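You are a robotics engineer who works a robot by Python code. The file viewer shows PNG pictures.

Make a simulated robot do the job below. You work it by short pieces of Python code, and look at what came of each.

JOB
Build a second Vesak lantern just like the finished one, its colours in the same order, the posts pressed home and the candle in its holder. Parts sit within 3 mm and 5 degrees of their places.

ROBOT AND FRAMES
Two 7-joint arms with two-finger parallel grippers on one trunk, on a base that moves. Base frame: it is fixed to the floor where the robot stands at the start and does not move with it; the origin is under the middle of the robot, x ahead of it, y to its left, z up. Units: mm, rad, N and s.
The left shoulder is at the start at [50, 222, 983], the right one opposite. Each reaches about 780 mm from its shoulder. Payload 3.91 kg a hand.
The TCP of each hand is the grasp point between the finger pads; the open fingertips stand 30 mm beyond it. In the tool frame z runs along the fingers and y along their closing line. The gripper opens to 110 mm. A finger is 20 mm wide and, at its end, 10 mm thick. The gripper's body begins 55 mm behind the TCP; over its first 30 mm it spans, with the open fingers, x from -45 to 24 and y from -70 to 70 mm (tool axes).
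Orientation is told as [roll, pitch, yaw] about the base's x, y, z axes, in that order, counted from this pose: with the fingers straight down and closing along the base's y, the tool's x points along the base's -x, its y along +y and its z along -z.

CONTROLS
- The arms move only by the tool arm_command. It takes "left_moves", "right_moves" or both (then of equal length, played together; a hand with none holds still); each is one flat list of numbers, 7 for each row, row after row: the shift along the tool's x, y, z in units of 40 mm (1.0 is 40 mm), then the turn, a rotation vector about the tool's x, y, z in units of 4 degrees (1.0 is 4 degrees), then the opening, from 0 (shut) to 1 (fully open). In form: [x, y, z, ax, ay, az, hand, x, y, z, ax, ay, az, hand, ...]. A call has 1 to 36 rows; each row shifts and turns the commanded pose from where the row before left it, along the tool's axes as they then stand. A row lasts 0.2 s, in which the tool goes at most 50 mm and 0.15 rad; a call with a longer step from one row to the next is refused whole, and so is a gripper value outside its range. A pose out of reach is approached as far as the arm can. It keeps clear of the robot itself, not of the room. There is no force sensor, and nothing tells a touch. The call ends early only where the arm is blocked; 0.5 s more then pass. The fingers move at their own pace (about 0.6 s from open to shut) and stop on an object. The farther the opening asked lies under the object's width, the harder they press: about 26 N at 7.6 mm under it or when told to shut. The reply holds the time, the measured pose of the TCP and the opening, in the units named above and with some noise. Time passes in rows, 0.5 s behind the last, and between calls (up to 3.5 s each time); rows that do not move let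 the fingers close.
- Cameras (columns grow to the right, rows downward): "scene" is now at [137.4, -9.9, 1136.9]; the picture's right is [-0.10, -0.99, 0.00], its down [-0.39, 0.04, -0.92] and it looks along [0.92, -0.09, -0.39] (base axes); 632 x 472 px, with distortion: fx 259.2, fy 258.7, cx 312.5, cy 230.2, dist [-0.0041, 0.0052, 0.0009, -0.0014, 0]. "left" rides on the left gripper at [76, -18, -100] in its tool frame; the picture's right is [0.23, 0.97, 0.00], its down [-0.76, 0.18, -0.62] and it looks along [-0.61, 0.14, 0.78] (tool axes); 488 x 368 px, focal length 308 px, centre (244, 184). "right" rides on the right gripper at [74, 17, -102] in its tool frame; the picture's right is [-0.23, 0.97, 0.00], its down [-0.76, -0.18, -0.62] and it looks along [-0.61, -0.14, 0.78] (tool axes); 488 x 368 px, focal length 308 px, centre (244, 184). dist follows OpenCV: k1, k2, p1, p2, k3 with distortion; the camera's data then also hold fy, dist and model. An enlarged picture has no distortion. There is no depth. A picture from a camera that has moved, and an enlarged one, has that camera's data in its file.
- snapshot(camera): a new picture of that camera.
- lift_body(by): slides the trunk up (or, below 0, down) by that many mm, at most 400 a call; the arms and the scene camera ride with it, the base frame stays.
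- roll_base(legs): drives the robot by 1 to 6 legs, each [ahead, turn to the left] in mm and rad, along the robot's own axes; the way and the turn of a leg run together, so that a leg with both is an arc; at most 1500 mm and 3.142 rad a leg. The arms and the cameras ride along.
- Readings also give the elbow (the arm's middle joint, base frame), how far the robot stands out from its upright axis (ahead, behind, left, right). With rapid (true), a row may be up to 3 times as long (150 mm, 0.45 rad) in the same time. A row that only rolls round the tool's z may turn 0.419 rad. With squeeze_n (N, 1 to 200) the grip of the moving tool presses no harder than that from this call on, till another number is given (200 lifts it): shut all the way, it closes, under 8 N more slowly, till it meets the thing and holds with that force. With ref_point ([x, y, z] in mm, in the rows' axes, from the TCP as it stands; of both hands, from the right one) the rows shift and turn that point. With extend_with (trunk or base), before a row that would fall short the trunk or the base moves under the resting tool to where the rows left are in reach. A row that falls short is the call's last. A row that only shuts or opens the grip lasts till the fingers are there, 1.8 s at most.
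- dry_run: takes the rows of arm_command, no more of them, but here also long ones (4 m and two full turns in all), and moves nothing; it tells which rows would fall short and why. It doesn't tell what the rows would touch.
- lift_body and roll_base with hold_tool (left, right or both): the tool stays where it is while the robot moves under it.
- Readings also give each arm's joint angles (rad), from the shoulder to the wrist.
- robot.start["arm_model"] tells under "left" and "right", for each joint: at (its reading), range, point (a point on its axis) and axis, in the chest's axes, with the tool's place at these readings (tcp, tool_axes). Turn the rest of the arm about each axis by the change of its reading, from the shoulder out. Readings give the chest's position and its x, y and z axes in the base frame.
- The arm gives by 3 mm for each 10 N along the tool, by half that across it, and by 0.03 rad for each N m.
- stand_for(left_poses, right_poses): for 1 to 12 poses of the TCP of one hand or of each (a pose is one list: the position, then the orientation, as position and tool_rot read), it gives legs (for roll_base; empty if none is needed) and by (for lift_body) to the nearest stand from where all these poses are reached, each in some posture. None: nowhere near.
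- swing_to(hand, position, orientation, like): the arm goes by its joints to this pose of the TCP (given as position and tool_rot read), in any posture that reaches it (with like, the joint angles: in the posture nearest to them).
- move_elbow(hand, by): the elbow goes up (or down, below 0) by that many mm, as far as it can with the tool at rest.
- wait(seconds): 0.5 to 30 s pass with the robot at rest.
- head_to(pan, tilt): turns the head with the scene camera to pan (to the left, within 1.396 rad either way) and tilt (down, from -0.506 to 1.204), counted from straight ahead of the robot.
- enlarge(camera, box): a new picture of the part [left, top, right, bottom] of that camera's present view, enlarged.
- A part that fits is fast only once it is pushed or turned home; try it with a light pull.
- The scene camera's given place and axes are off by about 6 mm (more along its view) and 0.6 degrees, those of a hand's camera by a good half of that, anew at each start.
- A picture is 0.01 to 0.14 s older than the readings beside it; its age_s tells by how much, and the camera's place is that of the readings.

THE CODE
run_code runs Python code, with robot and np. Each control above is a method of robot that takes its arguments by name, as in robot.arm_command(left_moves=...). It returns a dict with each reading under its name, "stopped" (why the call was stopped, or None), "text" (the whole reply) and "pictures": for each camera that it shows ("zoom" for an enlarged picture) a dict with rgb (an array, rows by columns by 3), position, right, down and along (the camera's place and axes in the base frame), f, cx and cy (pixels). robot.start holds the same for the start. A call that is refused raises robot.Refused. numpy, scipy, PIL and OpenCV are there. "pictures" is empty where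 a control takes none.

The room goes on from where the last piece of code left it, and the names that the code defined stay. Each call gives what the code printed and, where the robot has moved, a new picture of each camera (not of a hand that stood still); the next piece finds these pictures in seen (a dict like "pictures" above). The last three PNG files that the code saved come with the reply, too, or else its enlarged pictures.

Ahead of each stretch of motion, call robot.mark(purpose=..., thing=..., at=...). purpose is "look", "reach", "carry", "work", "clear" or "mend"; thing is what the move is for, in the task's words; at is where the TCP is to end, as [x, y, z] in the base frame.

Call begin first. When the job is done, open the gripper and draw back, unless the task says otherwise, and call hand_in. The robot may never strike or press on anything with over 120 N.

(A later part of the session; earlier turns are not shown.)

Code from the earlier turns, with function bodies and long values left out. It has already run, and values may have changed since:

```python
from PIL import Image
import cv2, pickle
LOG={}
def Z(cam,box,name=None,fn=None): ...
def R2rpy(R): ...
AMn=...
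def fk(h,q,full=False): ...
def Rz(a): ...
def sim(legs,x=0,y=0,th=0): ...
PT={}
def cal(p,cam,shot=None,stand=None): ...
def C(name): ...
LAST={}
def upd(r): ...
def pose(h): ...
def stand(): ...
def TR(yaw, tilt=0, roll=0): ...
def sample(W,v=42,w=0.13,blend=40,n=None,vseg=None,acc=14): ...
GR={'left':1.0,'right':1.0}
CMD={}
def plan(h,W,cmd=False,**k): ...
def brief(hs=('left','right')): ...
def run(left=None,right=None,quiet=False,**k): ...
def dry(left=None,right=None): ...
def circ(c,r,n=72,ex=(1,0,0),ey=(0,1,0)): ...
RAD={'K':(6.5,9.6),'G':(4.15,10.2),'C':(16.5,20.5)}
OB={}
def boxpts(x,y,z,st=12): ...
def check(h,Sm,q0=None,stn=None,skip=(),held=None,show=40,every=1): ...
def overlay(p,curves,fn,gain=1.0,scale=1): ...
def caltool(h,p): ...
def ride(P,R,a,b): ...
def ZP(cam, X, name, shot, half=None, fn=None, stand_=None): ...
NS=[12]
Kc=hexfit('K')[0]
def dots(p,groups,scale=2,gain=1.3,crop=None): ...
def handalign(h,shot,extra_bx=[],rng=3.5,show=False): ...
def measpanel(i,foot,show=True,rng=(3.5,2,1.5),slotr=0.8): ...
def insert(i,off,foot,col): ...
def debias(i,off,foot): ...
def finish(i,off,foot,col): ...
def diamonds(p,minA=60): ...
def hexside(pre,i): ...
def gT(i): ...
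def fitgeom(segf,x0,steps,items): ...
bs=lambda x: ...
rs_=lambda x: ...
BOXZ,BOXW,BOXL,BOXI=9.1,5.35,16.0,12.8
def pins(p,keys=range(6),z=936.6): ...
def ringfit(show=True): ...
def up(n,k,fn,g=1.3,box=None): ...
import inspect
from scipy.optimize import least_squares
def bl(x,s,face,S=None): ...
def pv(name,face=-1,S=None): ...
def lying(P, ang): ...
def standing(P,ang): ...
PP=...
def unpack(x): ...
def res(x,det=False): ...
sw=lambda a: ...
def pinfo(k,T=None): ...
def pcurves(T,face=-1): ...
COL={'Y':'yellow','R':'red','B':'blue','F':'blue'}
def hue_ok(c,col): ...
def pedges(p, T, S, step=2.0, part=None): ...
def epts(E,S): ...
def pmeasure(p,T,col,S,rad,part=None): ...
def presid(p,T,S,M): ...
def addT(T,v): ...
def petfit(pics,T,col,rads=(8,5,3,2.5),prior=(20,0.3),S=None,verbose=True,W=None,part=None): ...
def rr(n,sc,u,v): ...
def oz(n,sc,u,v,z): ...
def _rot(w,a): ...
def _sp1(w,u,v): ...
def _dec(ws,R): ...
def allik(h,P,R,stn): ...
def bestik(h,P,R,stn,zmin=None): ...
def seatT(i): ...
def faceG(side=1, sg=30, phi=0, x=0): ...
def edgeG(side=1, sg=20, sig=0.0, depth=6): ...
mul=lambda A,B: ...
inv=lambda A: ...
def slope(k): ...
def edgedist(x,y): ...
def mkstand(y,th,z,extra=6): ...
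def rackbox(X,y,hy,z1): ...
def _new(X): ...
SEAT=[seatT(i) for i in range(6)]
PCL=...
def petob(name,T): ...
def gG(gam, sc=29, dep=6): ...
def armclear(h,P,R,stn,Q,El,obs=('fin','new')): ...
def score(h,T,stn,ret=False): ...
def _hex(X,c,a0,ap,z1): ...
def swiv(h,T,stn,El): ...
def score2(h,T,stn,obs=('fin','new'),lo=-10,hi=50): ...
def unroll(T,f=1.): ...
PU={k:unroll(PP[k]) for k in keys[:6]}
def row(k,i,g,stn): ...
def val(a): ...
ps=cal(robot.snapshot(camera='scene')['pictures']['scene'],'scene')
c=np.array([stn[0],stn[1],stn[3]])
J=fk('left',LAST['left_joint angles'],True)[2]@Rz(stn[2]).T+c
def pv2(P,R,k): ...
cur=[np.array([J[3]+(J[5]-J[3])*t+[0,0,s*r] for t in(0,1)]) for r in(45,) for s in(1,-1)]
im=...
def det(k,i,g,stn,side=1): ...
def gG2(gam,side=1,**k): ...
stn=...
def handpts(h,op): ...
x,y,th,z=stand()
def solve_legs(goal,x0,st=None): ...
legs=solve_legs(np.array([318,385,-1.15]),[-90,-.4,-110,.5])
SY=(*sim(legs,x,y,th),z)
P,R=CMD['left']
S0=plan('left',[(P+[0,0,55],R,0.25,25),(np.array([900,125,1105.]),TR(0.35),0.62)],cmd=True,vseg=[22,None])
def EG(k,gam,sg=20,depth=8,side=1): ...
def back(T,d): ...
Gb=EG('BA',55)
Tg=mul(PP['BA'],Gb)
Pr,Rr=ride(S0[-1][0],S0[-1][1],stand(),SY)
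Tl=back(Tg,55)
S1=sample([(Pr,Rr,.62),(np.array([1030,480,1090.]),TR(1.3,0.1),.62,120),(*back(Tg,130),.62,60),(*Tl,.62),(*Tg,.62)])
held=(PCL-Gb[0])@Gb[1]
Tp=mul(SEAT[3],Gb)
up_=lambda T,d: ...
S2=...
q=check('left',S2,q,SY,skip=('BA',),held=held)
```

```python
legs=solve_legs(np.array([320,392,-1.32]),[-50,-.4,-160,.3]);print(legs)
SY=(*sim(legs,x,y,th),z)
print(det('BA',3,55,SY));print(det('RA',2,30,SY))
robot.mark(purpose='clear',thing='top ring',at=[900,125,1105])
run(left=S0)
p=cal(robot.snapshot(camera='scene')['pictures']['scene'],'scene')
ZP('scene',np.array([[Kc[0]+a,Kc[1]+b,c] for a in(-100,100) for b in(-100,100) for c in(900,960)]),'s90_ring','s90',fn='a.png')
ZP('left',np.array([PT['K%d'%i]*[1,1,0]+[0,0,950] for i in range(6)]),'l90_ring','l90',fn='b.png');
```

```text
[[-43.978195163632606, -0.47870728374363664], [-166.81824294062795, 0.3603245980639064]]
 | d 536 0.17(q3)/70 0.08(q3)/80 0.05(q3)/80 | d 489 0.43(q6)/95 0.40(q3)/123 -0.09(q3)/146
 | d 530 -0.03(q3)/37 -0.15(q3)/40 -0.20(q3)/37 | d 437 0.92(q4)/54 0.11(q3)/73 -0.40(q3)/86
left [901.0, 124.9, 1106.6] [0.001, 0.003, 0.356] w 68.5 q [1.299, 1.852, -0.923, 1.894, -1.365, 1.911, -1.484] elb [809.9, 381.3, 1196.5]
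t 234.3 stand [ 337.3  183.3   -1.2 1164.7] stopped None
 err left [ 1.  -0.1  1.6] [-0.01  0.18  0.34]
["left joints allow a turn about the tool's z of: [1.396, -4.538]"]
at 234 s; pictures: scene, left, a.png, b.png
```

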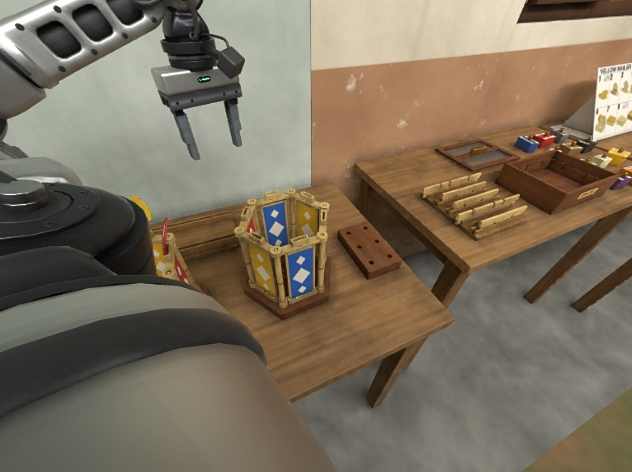

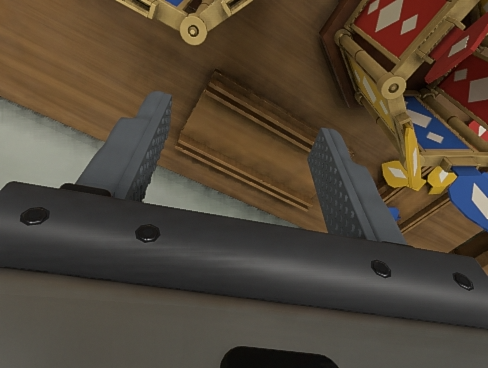

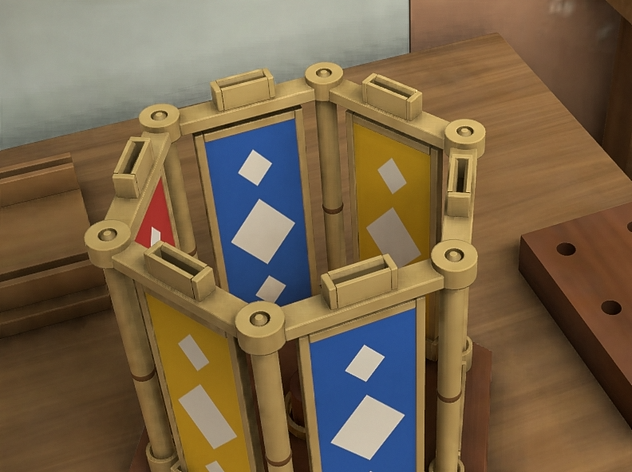

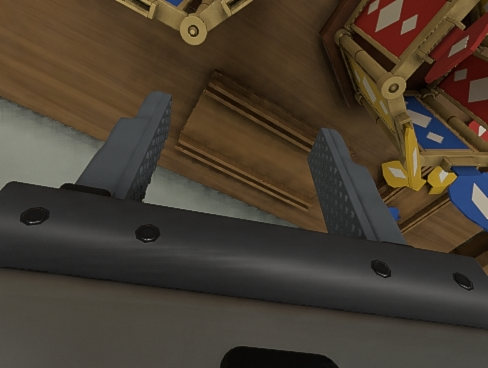

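```python
for i in range(6):
    c=SEAT[i][0]*[1,1,0]+[0,0,952];ZP('scene',c[None],'s90_b%d'%i,'s90')
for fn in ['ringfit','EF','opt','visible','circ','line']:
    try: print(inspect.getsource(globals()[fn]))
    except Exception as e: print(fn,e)
print(BOXZ,BOXW,BOXL,BOXI,RAD)
up('s90_b3',2,'a.png',1.2);up('s90_b4',2,'b.png',1.2);up('s90_b2',2,'c.png',1.2)
```

```text
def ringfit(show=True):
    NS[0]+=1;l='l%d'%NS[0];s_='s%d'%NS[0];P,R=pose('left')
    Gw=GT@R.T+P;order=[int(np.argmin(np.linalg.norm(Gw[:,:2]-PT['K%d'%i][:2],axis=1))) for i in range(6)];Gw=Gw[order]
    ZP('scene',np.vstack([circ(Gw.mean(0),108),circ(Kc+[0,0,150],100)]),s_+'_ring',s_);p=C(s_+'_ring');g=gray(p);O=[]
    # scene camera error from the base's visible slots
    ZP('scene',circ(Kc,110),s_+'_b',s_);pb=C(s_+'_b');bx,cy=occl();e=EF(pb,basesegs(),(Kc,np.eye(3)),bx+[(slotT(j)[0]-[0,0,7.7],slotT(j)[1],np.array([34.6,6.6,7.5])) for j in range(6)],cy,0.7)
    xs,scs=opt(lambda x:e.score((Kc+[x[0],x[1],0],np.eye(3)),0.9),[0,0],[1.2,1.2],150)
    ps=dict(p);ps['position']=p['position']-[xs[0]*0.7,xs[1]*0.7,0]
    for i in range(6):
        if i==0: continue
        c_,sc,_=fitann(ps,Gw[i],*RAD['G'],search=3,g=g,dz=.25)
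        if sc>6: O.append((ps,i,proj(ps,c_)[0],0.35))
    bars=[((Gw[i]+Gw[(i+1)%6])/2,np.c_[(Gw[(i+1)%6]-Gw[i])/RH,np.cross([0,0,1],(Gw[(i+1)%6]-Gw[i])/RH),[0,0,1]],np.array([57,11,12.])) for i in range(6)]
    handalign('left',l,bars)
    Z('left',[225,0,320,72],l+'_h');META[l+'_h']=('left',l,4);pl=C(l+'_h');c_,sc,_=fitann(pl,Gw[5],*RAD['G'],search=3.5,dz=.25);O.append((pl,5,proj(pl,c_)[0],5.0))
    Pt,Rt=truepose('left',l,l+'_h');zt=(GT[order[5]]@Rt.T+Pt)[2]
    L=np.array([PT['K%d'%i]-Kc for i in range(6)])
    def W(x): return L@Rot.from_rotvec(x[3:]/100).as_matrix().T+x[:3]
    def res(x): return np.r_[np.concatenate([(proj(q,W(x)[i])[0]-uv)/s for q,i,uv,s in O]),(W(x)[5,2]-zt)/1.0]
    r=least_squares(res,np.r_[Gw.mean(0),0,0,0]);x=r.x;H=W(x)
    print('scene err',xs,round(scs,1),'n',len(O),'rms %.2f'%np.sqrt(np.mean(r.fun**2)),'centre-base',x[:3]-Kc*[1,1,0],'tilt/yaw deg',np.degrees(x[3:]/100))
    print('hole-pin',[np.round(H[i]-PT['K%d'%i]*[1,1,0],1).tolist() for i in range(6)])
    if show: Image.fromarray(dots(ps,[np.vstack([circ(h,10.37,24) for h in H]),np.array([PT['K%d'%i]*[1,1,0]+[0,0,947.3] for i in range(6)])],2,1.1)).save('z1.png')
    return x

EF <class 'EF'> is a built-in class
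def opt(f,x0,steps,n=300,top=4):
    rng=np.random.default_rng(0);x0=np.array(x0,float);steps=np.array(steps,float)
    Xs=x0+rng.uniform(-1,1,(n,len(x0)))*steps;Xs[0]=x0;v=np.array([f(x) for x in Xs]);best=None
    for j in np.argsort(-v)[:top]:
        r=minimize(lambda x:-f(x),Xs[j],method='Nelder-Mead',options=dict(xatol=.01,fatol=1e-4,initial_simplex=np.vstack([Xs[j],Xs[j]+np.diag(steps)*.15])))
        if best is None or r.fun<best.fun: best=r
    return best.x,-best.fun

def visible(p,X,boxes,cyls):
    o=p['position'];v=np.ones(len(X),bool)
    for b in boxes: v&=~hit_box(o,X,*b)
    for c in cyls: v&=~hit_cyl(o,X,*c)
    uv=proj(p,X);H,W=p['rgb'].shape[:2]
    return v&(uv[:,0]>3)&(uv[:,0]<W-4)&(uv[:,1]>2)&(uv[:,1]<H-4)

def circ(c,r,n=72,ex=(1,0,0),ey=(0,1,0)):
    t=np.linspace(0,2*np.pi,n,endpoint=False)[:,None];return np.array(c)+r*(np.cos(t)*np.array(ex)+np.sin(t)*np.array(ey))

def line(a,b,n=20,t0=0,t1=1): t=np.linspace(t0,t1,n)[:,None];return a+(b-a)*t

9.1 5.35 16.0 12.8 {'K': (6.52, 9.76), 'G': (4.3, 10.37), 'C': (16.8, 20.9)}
at 234 s; pictures: a.png, b.png, c.png
```

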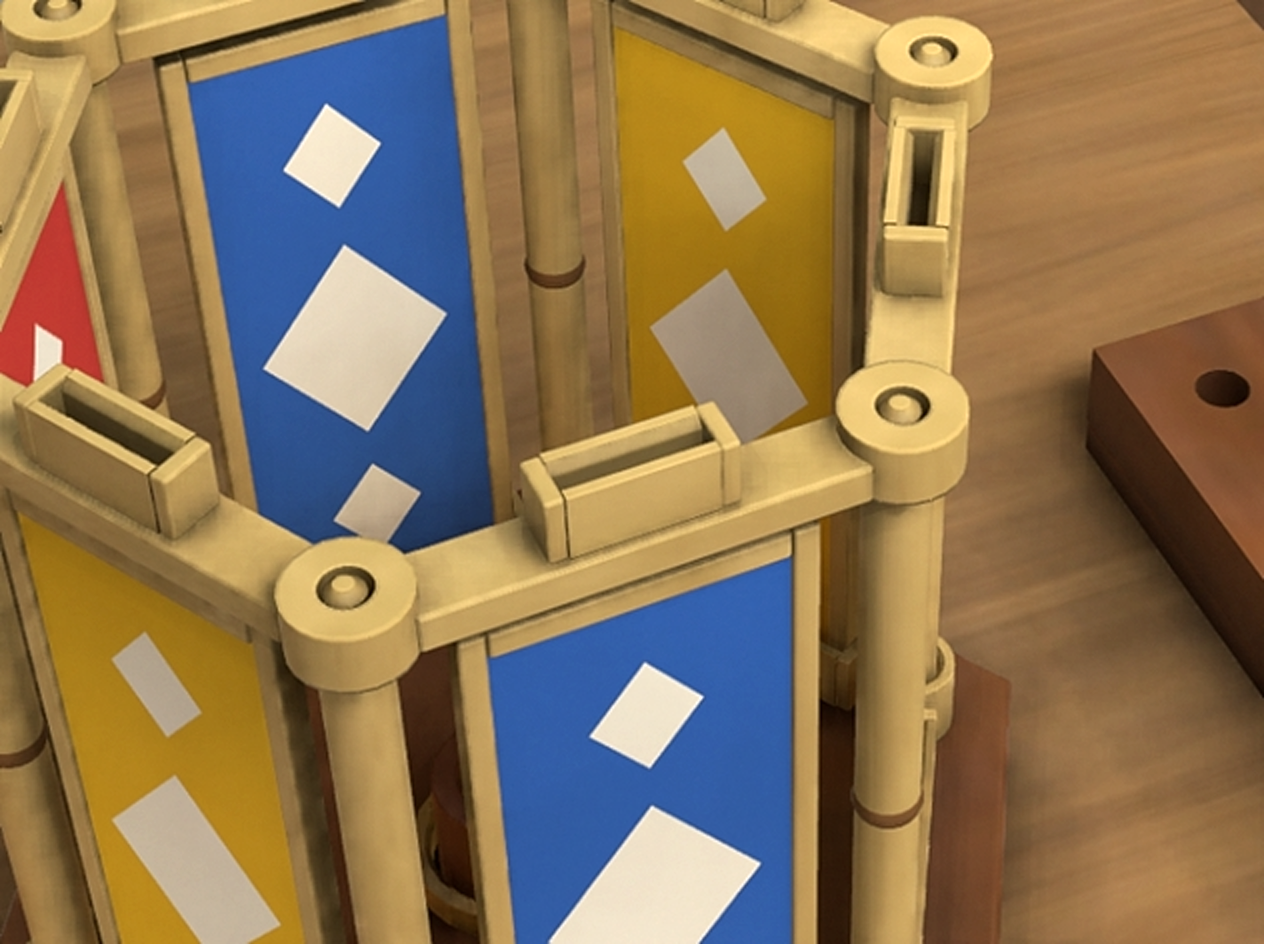

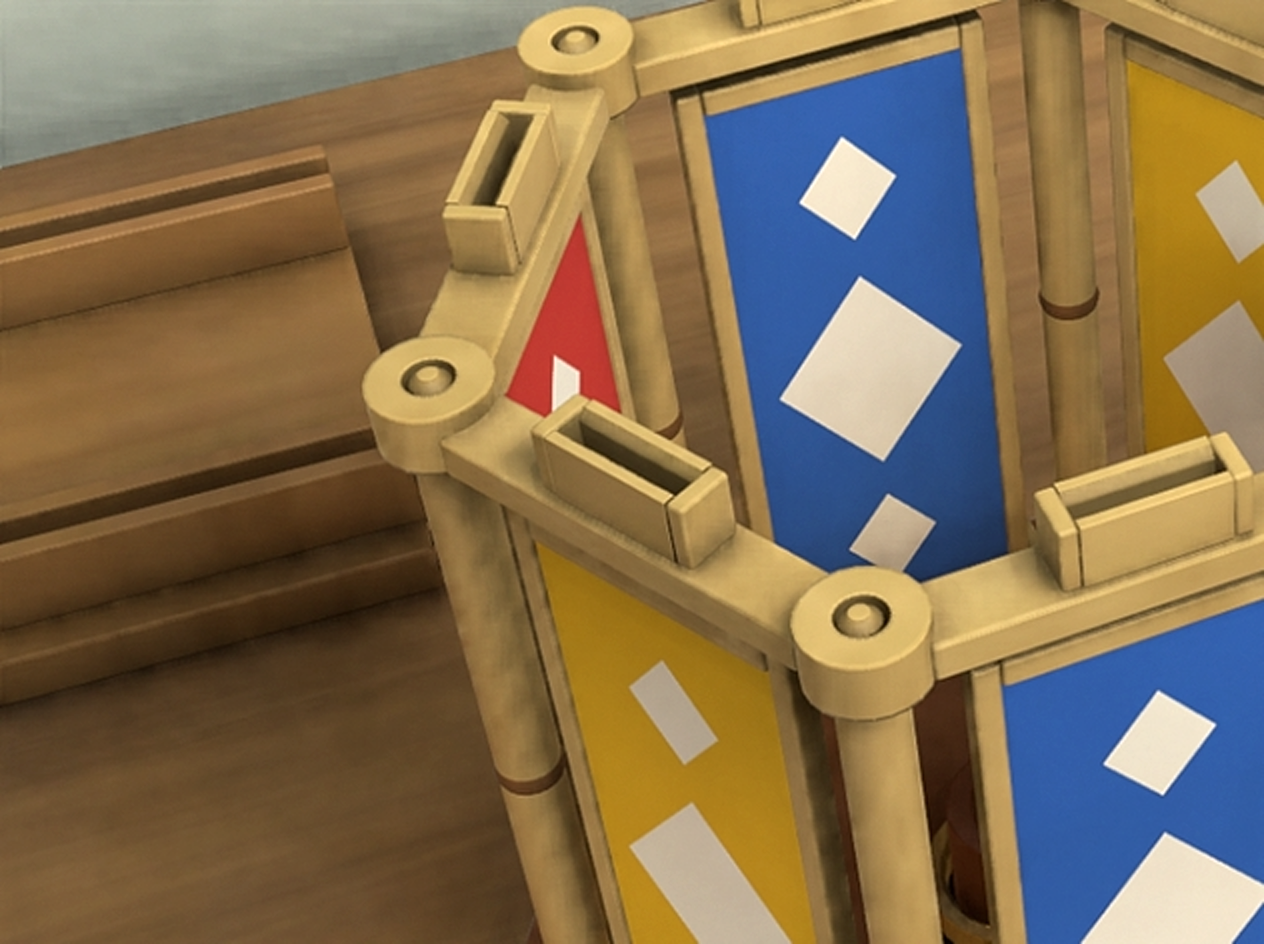

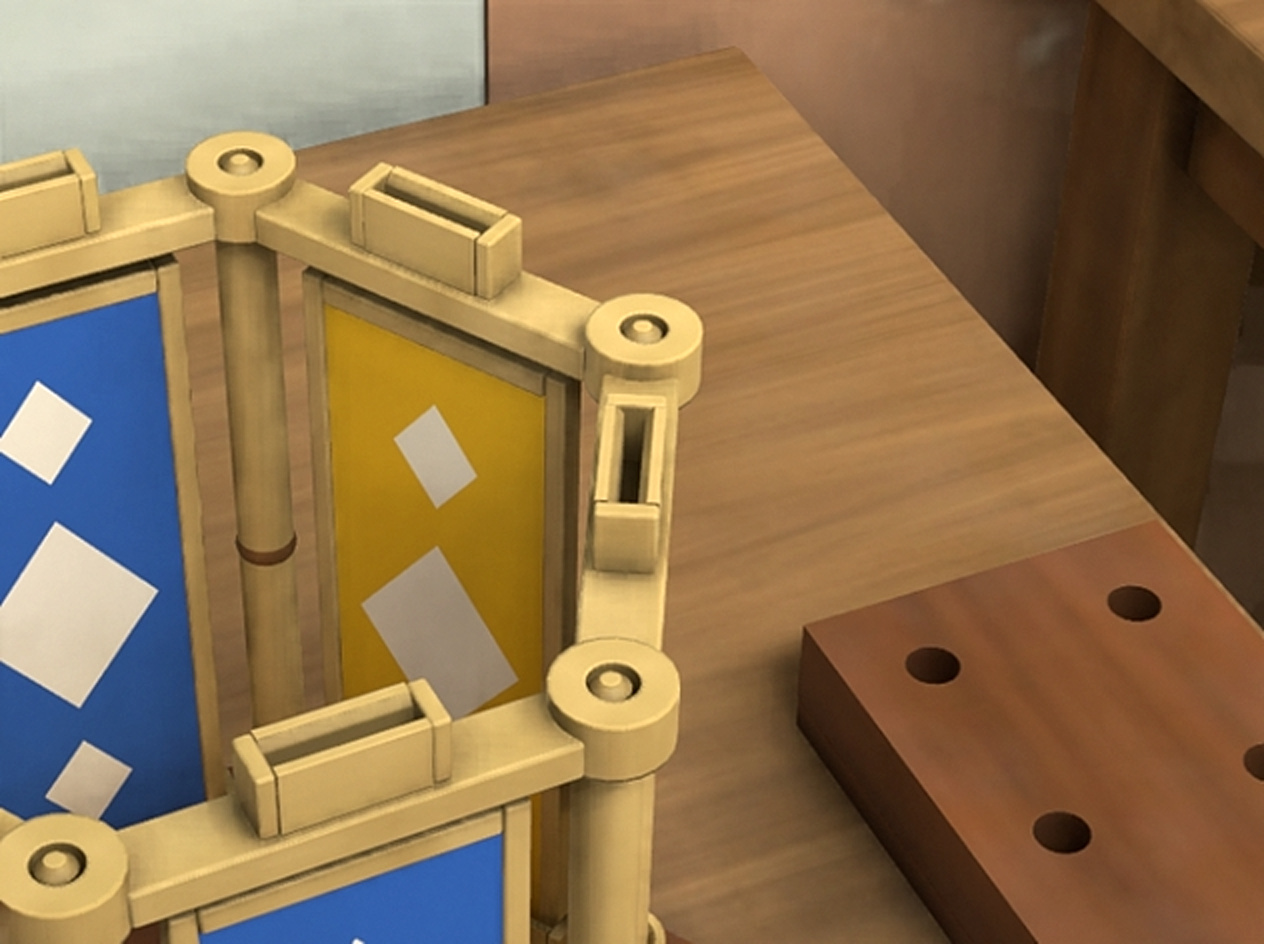

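```python
x,y,th,z=stand()
f=lambda v:np.r_[(sim([(-25,v[0]),(v[1],0),(-30,v[2])],x,y,th)-[316,385,-1.12])*[1,1,300]]
v=least_squares(f,[-.3,-140,.35]).x;legs=[[-25.,float(v[0])],[float(v[1]),0.],[-30.,float(v[2])]];print(legs)
robot.mark(purpose='reach',thing='blue petal',at=[1046,555,790])
r=upd(robot.roll_base(legs=legs));brief();print(det('BA',3,55,stand()));print(det('RA',2,30,stand()))
```

```text
[[-25.0, -0.31182291680232815], [-148.76084240052654, 0.0], [-30.0, 0.3933848597204053]]
left [882.8, 366.4, 1105.8] [0.001, 0.005, 0.429] w 68.5 q [1.299, 1.854, -0.923, 1.895, -1.365, 1.908, -1.484] elb [771.5, 613.0, 1197.1]
right [304.1, -19.6, 1193.1] [0.0, 0.0, -1.125] w 110.1 q [1.93, 0.789, -1.253, 1.873, -1.117, 2.018, -1.911] elb [48.7, -29.3, 1250.3]
t 237.9 stand [ 316.1   383.8    -1.13 1165.9 ] stopped None
 | d 541 0.61(q6)/80 0.76(q6)/86 0.89(q4)/84 | d 522 0.41(q6)/99 0.52(q3)/125 0.11(q3)/146
 | d 540 0.53(q6)/41 0.67(q6)/42 0.80(q3)/39 | d 468 1.08(q4)/51 0.53(q3)/68 0.02(q3)/81
at 238 s; pictures: scene, right, left
```

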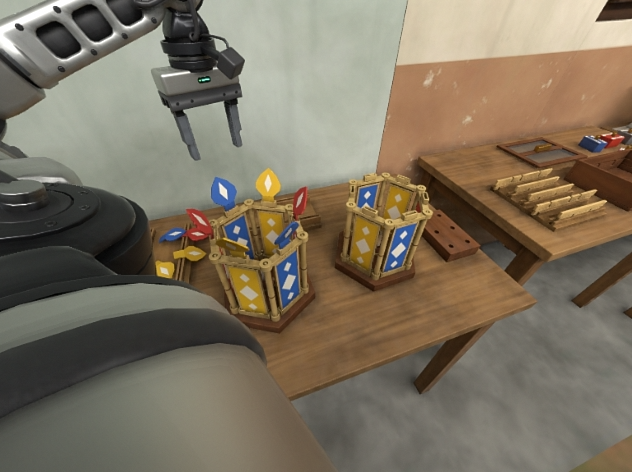

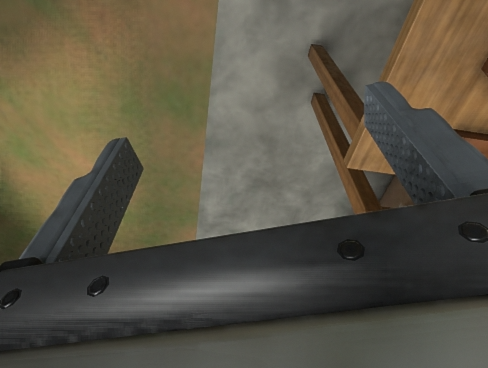

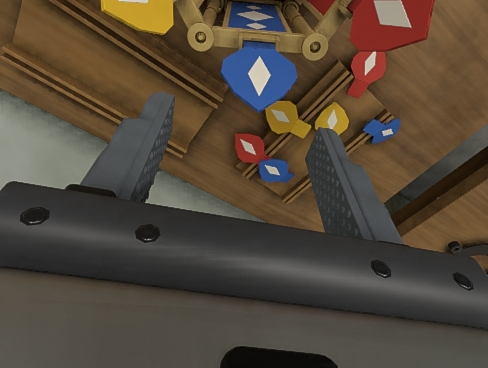

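```python
def shot(cam,X,tag='p',half=None,fn=None):
    NS[0]+=1;n='%s%d'%(cam[0],NS[0]);ZP(cam,X,n+'_'+tag,n,half,fn);return C(n+'_'+tag)
NS[0]=max(NS[0],91)
Wp=lambda T:PCL@T[1].T+T[0]
for ks in(['BA','RA','YA'],['RB','YB','BB']):
    p=shot('left',np.vstack([Wp(PP[k]) for k in ks]))
    for k in ks: print(k,end='');petfit([p],PP[k],COL[k[0]],prior=(2,.1))
    overlay(p,sum([pcurves(PP[k]) for k in ks],[]),ks[0]+'.png',1.3,2)
Gb=EG('BA',55);Tg=mul(PP['BA'],Gb);Tl=back(Tg,50)
S1=plan('left',[(np.array([1030,470,1080.]),TR(1.3,0.1),.64,120),(*back(Tg,130),.64,60),(*Tl,.64)]);q=check('left',S1,skip=('BA',));dry(left=S1);
```

```text
BA fit [(138, 0.18)] moved [-0.   0.1 -2.5] [-0.  -0.3  0.1] sd [0.37 0.44 0.75] [0.15 0.23 0.16]
RA fit [(114, 0.17)] moved [ 0.9  0.3 -3.8] [ 0.8 -0.8  0.2] sd [0.5  0.41 1.07] [0.51 0.52 0.29]
YA fit [(123, 0.23)] moved [-0.3 -0.8 -1.1] [-0.3  1.5  0.6] sd [0.19 0.33 0.71] [0.74 0.67 0.27]
RB fit [(113, 0.22)] moved [-0.7 -1.5  0.4] [-0.9  0.4  0.4] sd [0.1  0.41 0.79] [0.56 0.51 0.3 ]
YB fit [(85, 0.22)] moved [-0.8 -1.4 -0.5] [-2.9  0.5 -0.8] sd [0.25 0.67 1.21] [0.52 0.76 0.38]
BB fit [(138, 0.16)] moved [-0.7  0.2 -2.6] [ 0.  -0.3  0.1] sd [0.13 0.64 0.9 ] [0.14 0.17 0.13]
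rows 16 unreach [] q end [ 0.88  1.58 -1.55  1.03 -1.57  1.22 -1.  ] elbow [ 812.69  550.4  1155.47]
  near: [((36.7), 'fing', 'petrack', 16), ((37.0), 'fing', 'RA', 16)]
every row is in reach
at 238 s; pictures: scene, BA.png, RB.png
```

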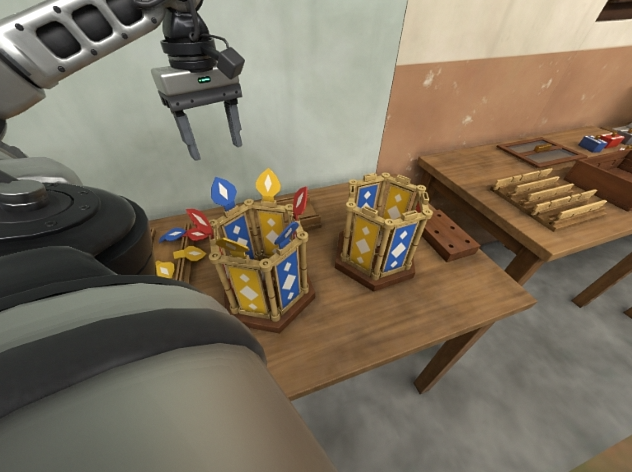

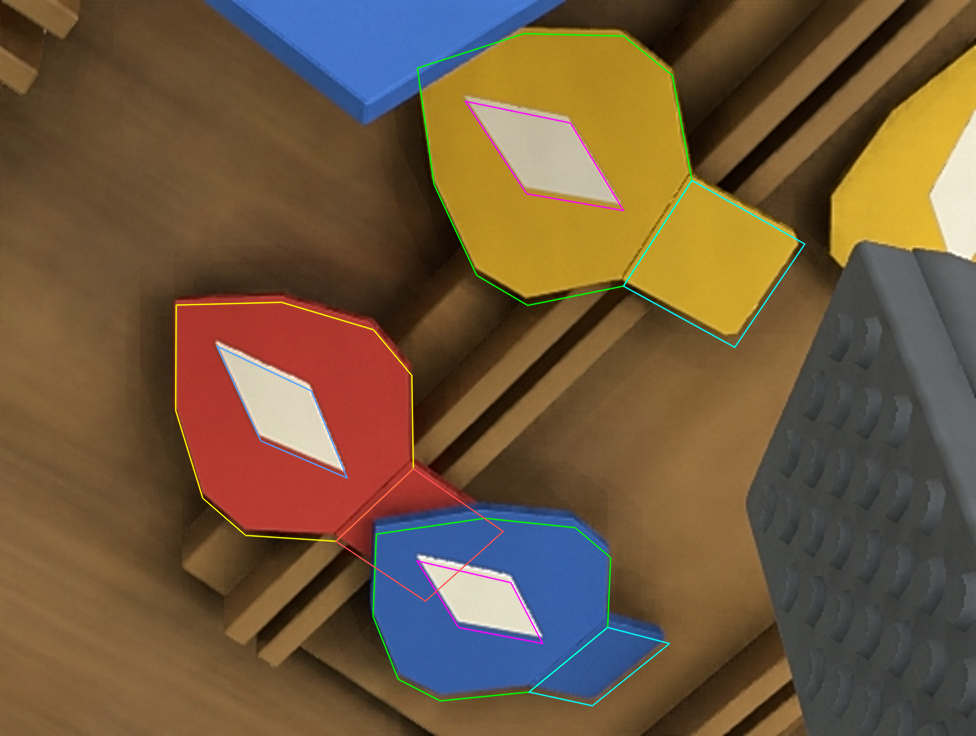

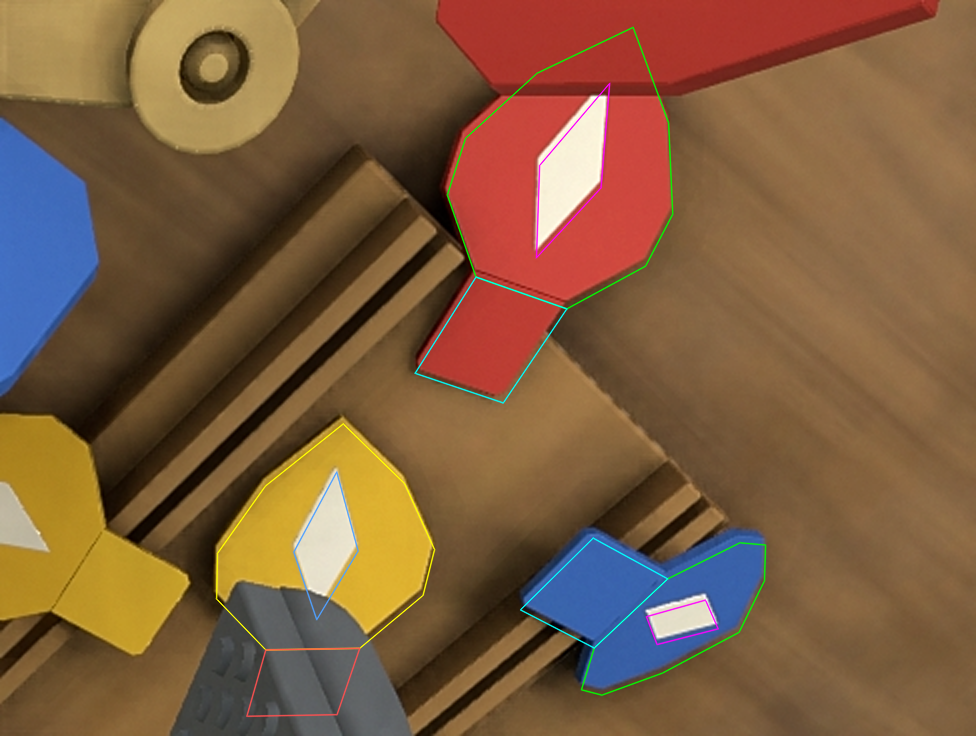

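```python
robot.mark(purpose='reach',thing='blue petal',at=[float(a) for a in Tg[0].round()])
run(left=S1)
def seepet(k,h='left',fn='a.png',prior=(3,.1)):
    p=shot(h,Wp(PP[k]),'pet');T=petfit([p],PP[k],COL[k[0]],rads=(14,8,5,3,2.5),prior=prior);overlay(p,pcurves(T),fn,1.3,2);return T,p
Tb,p=seepet('BA');pinfo('BA',Tb)
```

```text
left [1046.1, 535.5, 833.6] [0.016, -0.415, 1.511] w 70.5 q [0.628, 1.581, -1.314, 1.026, -1.567, 1.213, -0.991] elb [812.9, 551.4, 1155.1]
t 241.9 stand [ 316.1   384.1    -1.13 1165.9 ] stopped None
 err left [ 0.21  1.11 -1.85] [0.03 0.06 0.24]
["left joints allow a turn about the tool's z of: [1.92, -4.014]"]
 fit [(131, 0.3)] moved [-1.1  0.5  0.2] [ 0.  -0.9  0.4] sd [0.02 0.1  0.09] [0.06 0.1  0.06]
BA [1046.7  583.7  767.6] tabdir 87.0 tab rise -31.2 roll -0.1 | under: tip [1043.7  526.   772.3] 2+- 768.8 768.9 tab end 753.4 753.4
at 242 s; pictures: scene, left, a.png
```

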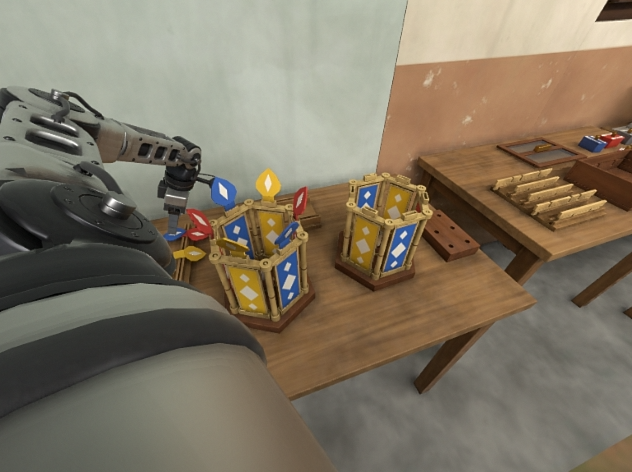

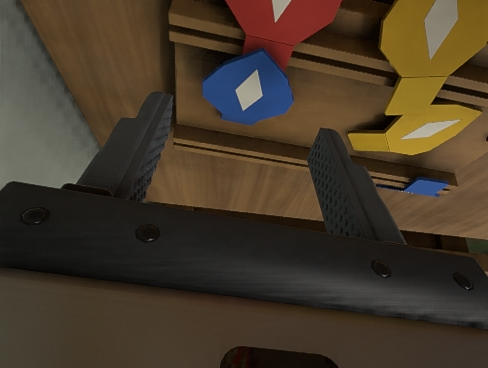

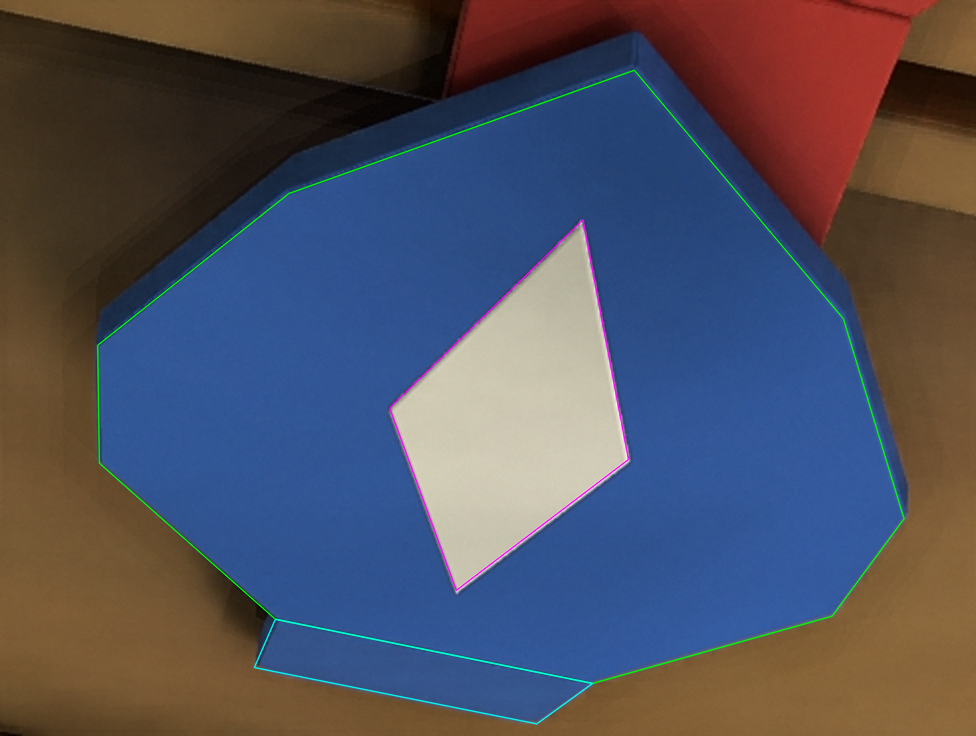

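```python
Gb=EG('BA',48,sg=20,depth=8);Tg=mul(Tb,Gb);print(det('BA',3,48,stand()))
S=plan('left',[(*back(Tg,22),.6,20),(*Tg,.6)],v=22);check('left',S,skip=('BA',))
run(left=S)
def inhand(k,T0,h='left',fn='a.png',rads=(12,7,4,2.5),prior=(3,.15)):
    # T0: petal in the tool frame
    P,R=pose(h);NS[0]+=1;n='%s%d'%(h[0],NS[0]);ZP(h,Wp(mul((P,R),T0)),n+'_in',n);p=caltool(h,LOG[n+'_in'])
    T=petfit([p],T0,COL[k[0]],rads=rads,prior=prior);overlay(p,pcurves(T),fn,1.3,2);return T,p
Th,p=inhand('BA',inv(Gb))
print('contact vertices in tool',[(Th[1]@pv(a,0)+Th[0]).round(1) for a in('1+','2+','1-','2-')])
```

```text
| d 542 -0.26(q3)/93 0.57(q1)/100 0.72(q1)/103 | d 534 0.36(q6)/88 0.47(q6)/115 0.14(q3)/136
rows 4 unreach [] q end [ 0.54  1.54 -1.42  0.91 -1.29  0.99 -1.15] elbow [ 813.49  547.02 1143.  ]
  near: [((6.4), 'fing', 'petrack', 4), ((17.2), 'fing', 'RA', 4), ((18.4), 'fing', 'table', 4), ((25.9), 'fing', 'YA', 4)]
left [1046.7, 556.7, 790.6] [-0.001, -0.294, 1.515] w 66.6 q [0.529, 1.539, -1.408, 0.901, -1.295, 0.991, -1.159] elb [813.9, 550.2, 1141.5]
t 243.0 stand [ 316.1   384.2    -1.13 1165.9 ] stopped None
 err left [ 1.38 -0.81 -0.19] [ 0.    0.02 -0.3 ]
["left joints allow a turn about the tool's z of: [1.745, -4.014]"]
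 fit [(130, 0.3)] moved [-0.2  2.8  2.3] [ 0.  -0.  -0.1] sd [0.06 0.03 0.1 ] [0.08 0.06 0.08]
contact vertices in tool [array([-5.7, 28.8, 26.7]), array([ 5.3, 29.8, 22. ]), array([ -5.8, -23.2,  26.7]), array([  5.2, -24.2,  22. ])]
at 243 s; pictures: scene, left, a.png
```

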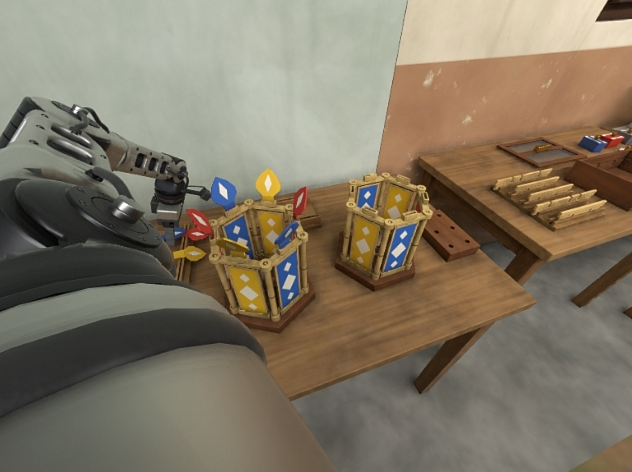

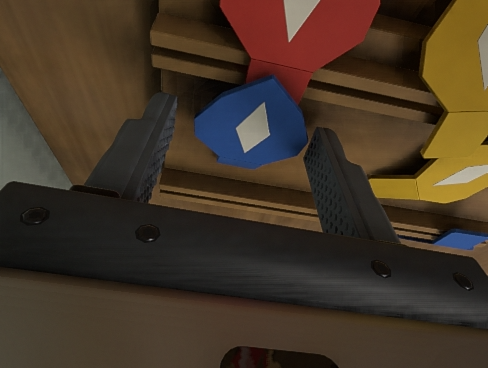

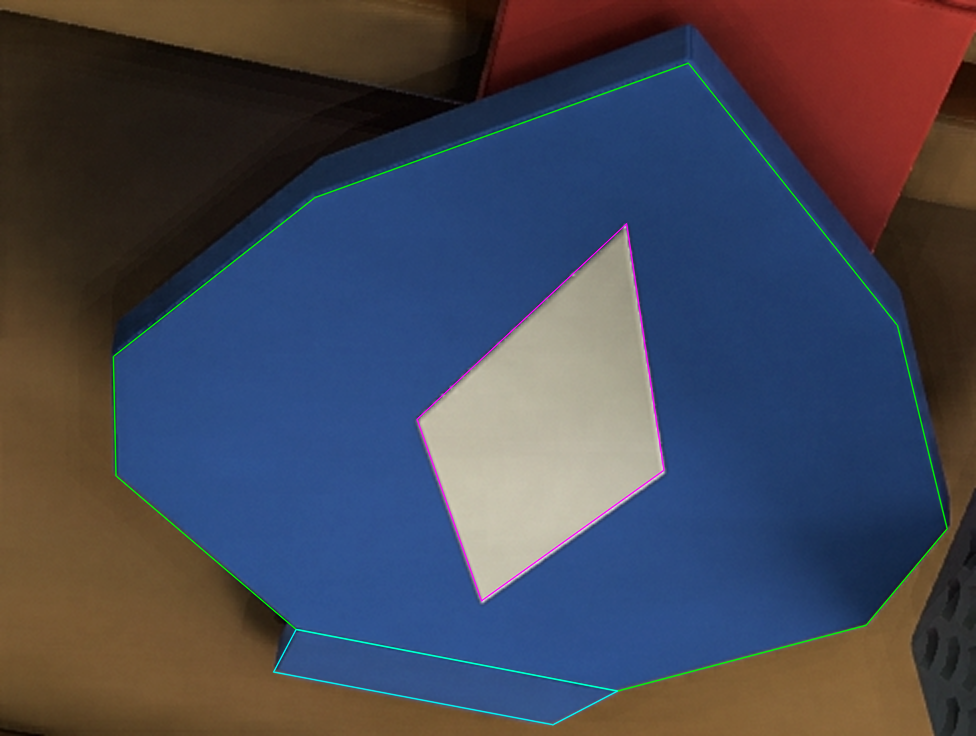

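```python
def closein(Th,G,g1,h='left',sq=15,g2=0.3,lim=None):
    P,R=pose(h);Tt=mul(mul((P,R),Th),G);d=R.T@(Tt[0]-P)
    if lim is not None: d=np.clip(d,-np.array(lim),lim)
    rows=[*(d/40*.6),0,0,0,(GR[h]+g1)/2,*(d/40*.4),0,0,0,g1,0,0,0,0,0,0,g1,0,0,0,0,0,0,g2]
    r=upd(robot.arm_command(**{h+'_moves':[float(a) for a in rows]},squeeze_n=sq));GR[h]=g2;CMD[h]=pose(h);print('shift',d.round(1),'width',LAST[h+'_width'],r['stopped'])
closein(Th,Gb,0.54)
Th,p=inhand('BA',inv(Gb))
print('contact vertices in tool',[(Th[1]@pv(a,0)+Th[0]).round(1) for a in('1+','2+','1-','2-')])
```

```text
shift [-0.2  2.8  2.3] width 53.2 None
 fit [(119, 0.34)] moved [-0.1  0.1 -1.7] [-0.2  0.1  0.3] sd [0.08 0.03 0.13] [0.09 0.08 0.08]
contact vertices in tool [array([-5.8, 26.1, 22.6]), array([ 5.3, 27.2, 17.8]), array([ -5.5, -25.9,  22.7]), array([  5.6, -26.8,  18. ])]
at 244 s; pictures: scene, left, a.png
```

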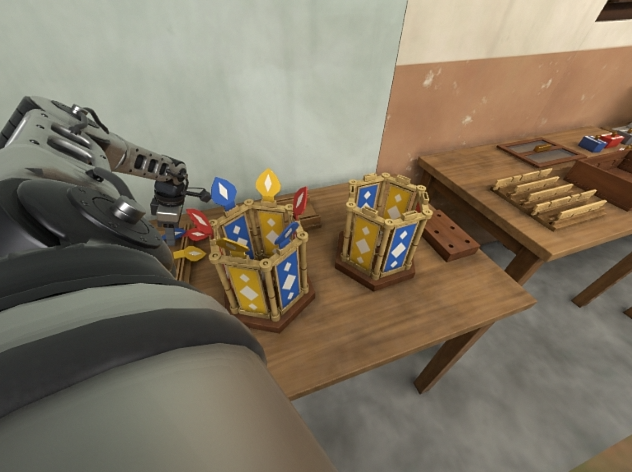

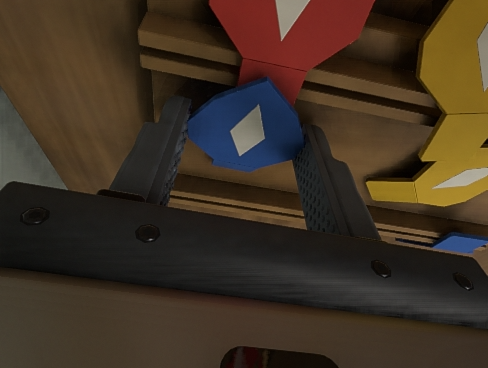

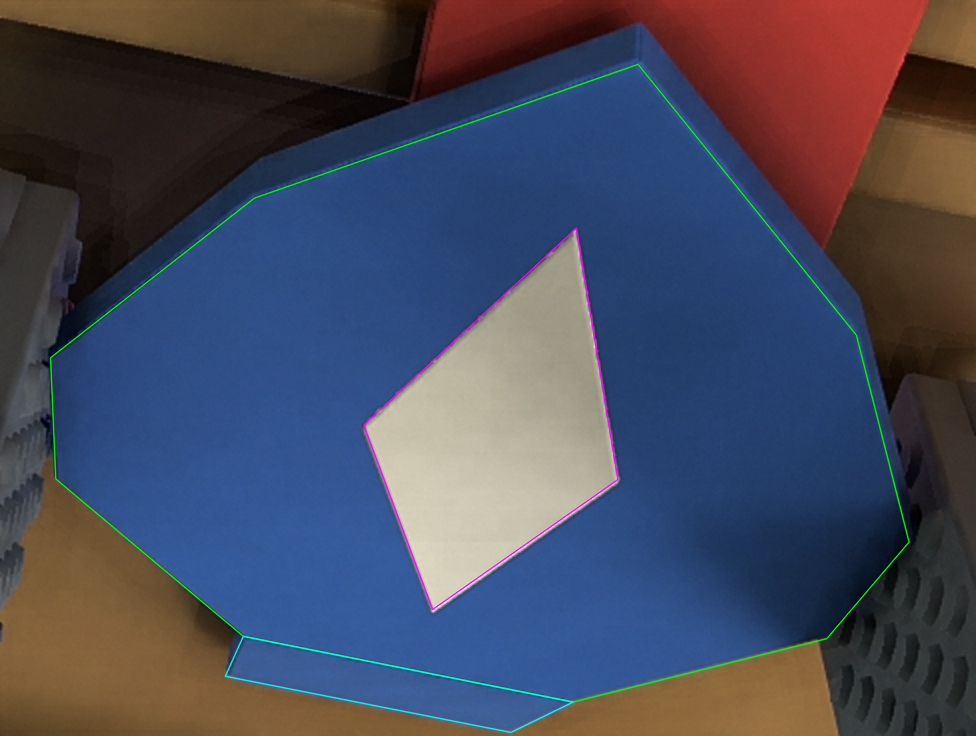

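```python
G=inv(Th);held=Wp(Th);Tp=mul(SEAT[3],G);P,R=pose('left');OB.pop('BA')
S2=plan('left',[(*up_((P,R),70),None,40),(np.array([1040,440,1040.]),TR(1.2,0.05),None,130),(np.array([900,130,1105.]),TR(0.5,-0.45),None,150),(*up_(Tp,70),None,40),(*up_(Tp,25),None)],vseg=[30,None,None,None,22]);q=check('left',S2,held=held)
r=dry(left=S2)
if r['text'].startswith('every'):
    robot.mark(purpose='carry',thing='blue petal',at=[float(a) for a in Tp[0].round()])
    run(left=S2)
    Th2,p=inhand('BA',Th)
    ps=shot('scene',np.vstack([Wp(mul(pose('left'),Th2)),Wp(SEAT[3])]),'ins',fn='b.png')
```

```text
rows 24 unreach [] q end [ 1.21  0.65 -0.78  1.02 -1.36  1.92 -1.5 ] elbow [ 792.37  296.31 1093.72]
  near: [((1.1), 'held', 'RA', 0), ((2.6), 'held', 'petrack', 0), ((5.1), 'fing', 'RA', 0), ((5.3), 'fing', 'petrack', 0), ((12.6), 'held', 'new', 24), ((14.6), 'held', 'table', 0), ((17.3), 'fing', 'table', 0), ((32.8), 'fore', 'fin', 24), ((39.5), 'fing', 'YA', 0)]
every row is in reach
left [760.5, 22.2, 1029.6] [-0.005, 0.731, 0.095] w 53.0 q [1.306, 0.712, -0.991, 1.023, -1.206, 1.829, -1.524] elb [802.0, 304.2, 1115.9]
t 249.5 stand [ 316.6   383.4    -1.13 1165.1 ] stopped None
 err left [ 0.28 -0.06  2.11] [-0.28 -0.05  0.27]
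["left joints allow a turn about the tool's z of: [1.396, -4.712]"]
 fit [(118, 0.32)] moved [-0.2 -0.1  0.5] [ 0.1 -0.2  0.1] sd [0.07 0.03 0.11] [0.06 0.06 0.07]
at 249 s; pictures: scene, left, a.png, b.png
```

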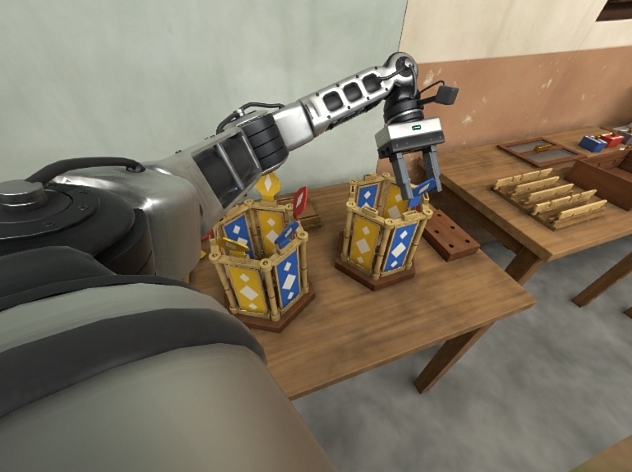

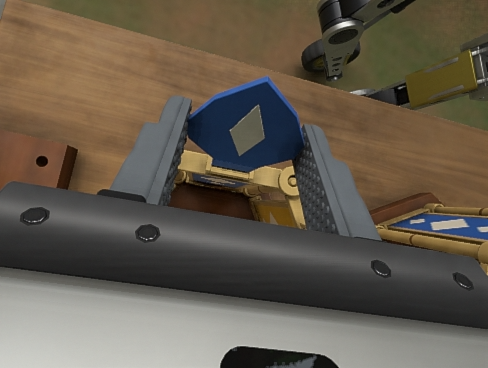

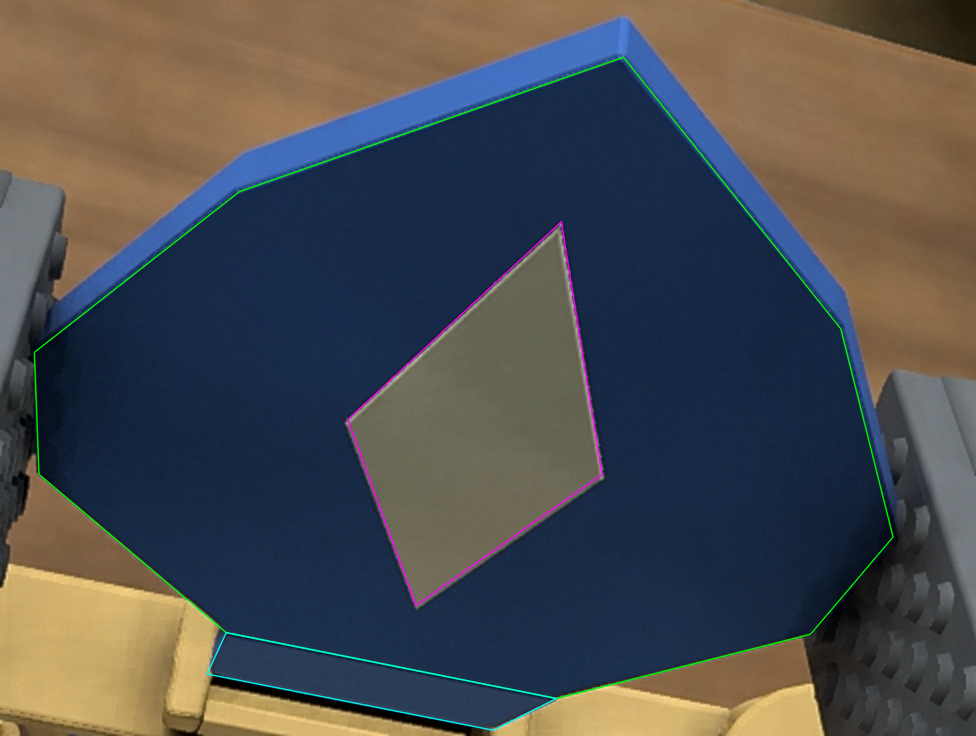

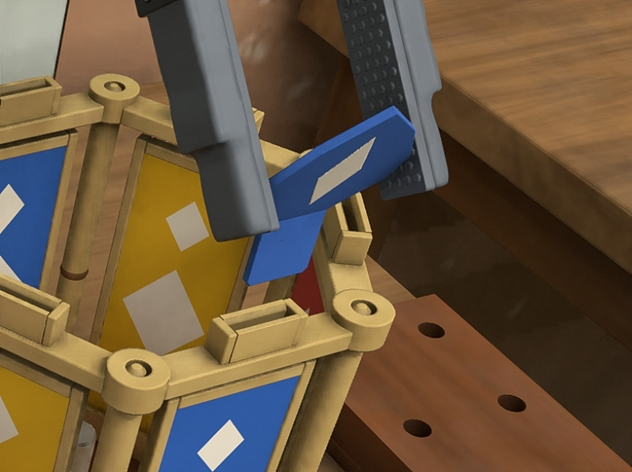

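```python
ZB=947.5
BARW=7.0
def boxcurves(i,T=None):
    P,R=SEAT[i];o=P-[0,0,P[2]-ZB];f=lambda L:np.array(L,float)@R.T+o
    rect=lambda x0,x1,y,z:f([[x0,-y,z],[x1,-y,z],[x1,y,z],[x0,y,z]])
    return [rect(BOXI,BOXL,BOXW,BOXZ),rect(-BOXL,-BOXI,BOXW,BOXZ),rect(-BOXI,BOXI,BOXW,BOXZ),rect(-BOXI,BOXI,3.25,BOXZ),rect(-38,38,BARW,-3.3),circ(f([[46.03,0,0]])[0],10.37),circ(f([[-46.03,0,0]])[0],10.37),circ(f([[46.03,0,0]])[0],4.3),circ(f([[-46.03,0,0]])[0],4.3)]
c=SEAT[3][0]*[1,1,0]+[0,0,950]
pl=shot('left',np.array([c+SEAT[3][1][:,0]*a for a in(-35,55)]),'box')
overlay(pl,boxcurves(3),'a.png',1.0,2.5);overlay(ps,boxcurves(3)+pcurves(mul(pose('left'),Th2),1),'b.png',1.1,2)
Image.fromarray(cv2.resize(pl['rgb'],None,fx=2.5,fy=2.5,interpolation=cv2.INTER_CUBIC)).save('c.png')
```

```text
at 249 s; pictures: a.png, b.png, c.png
```

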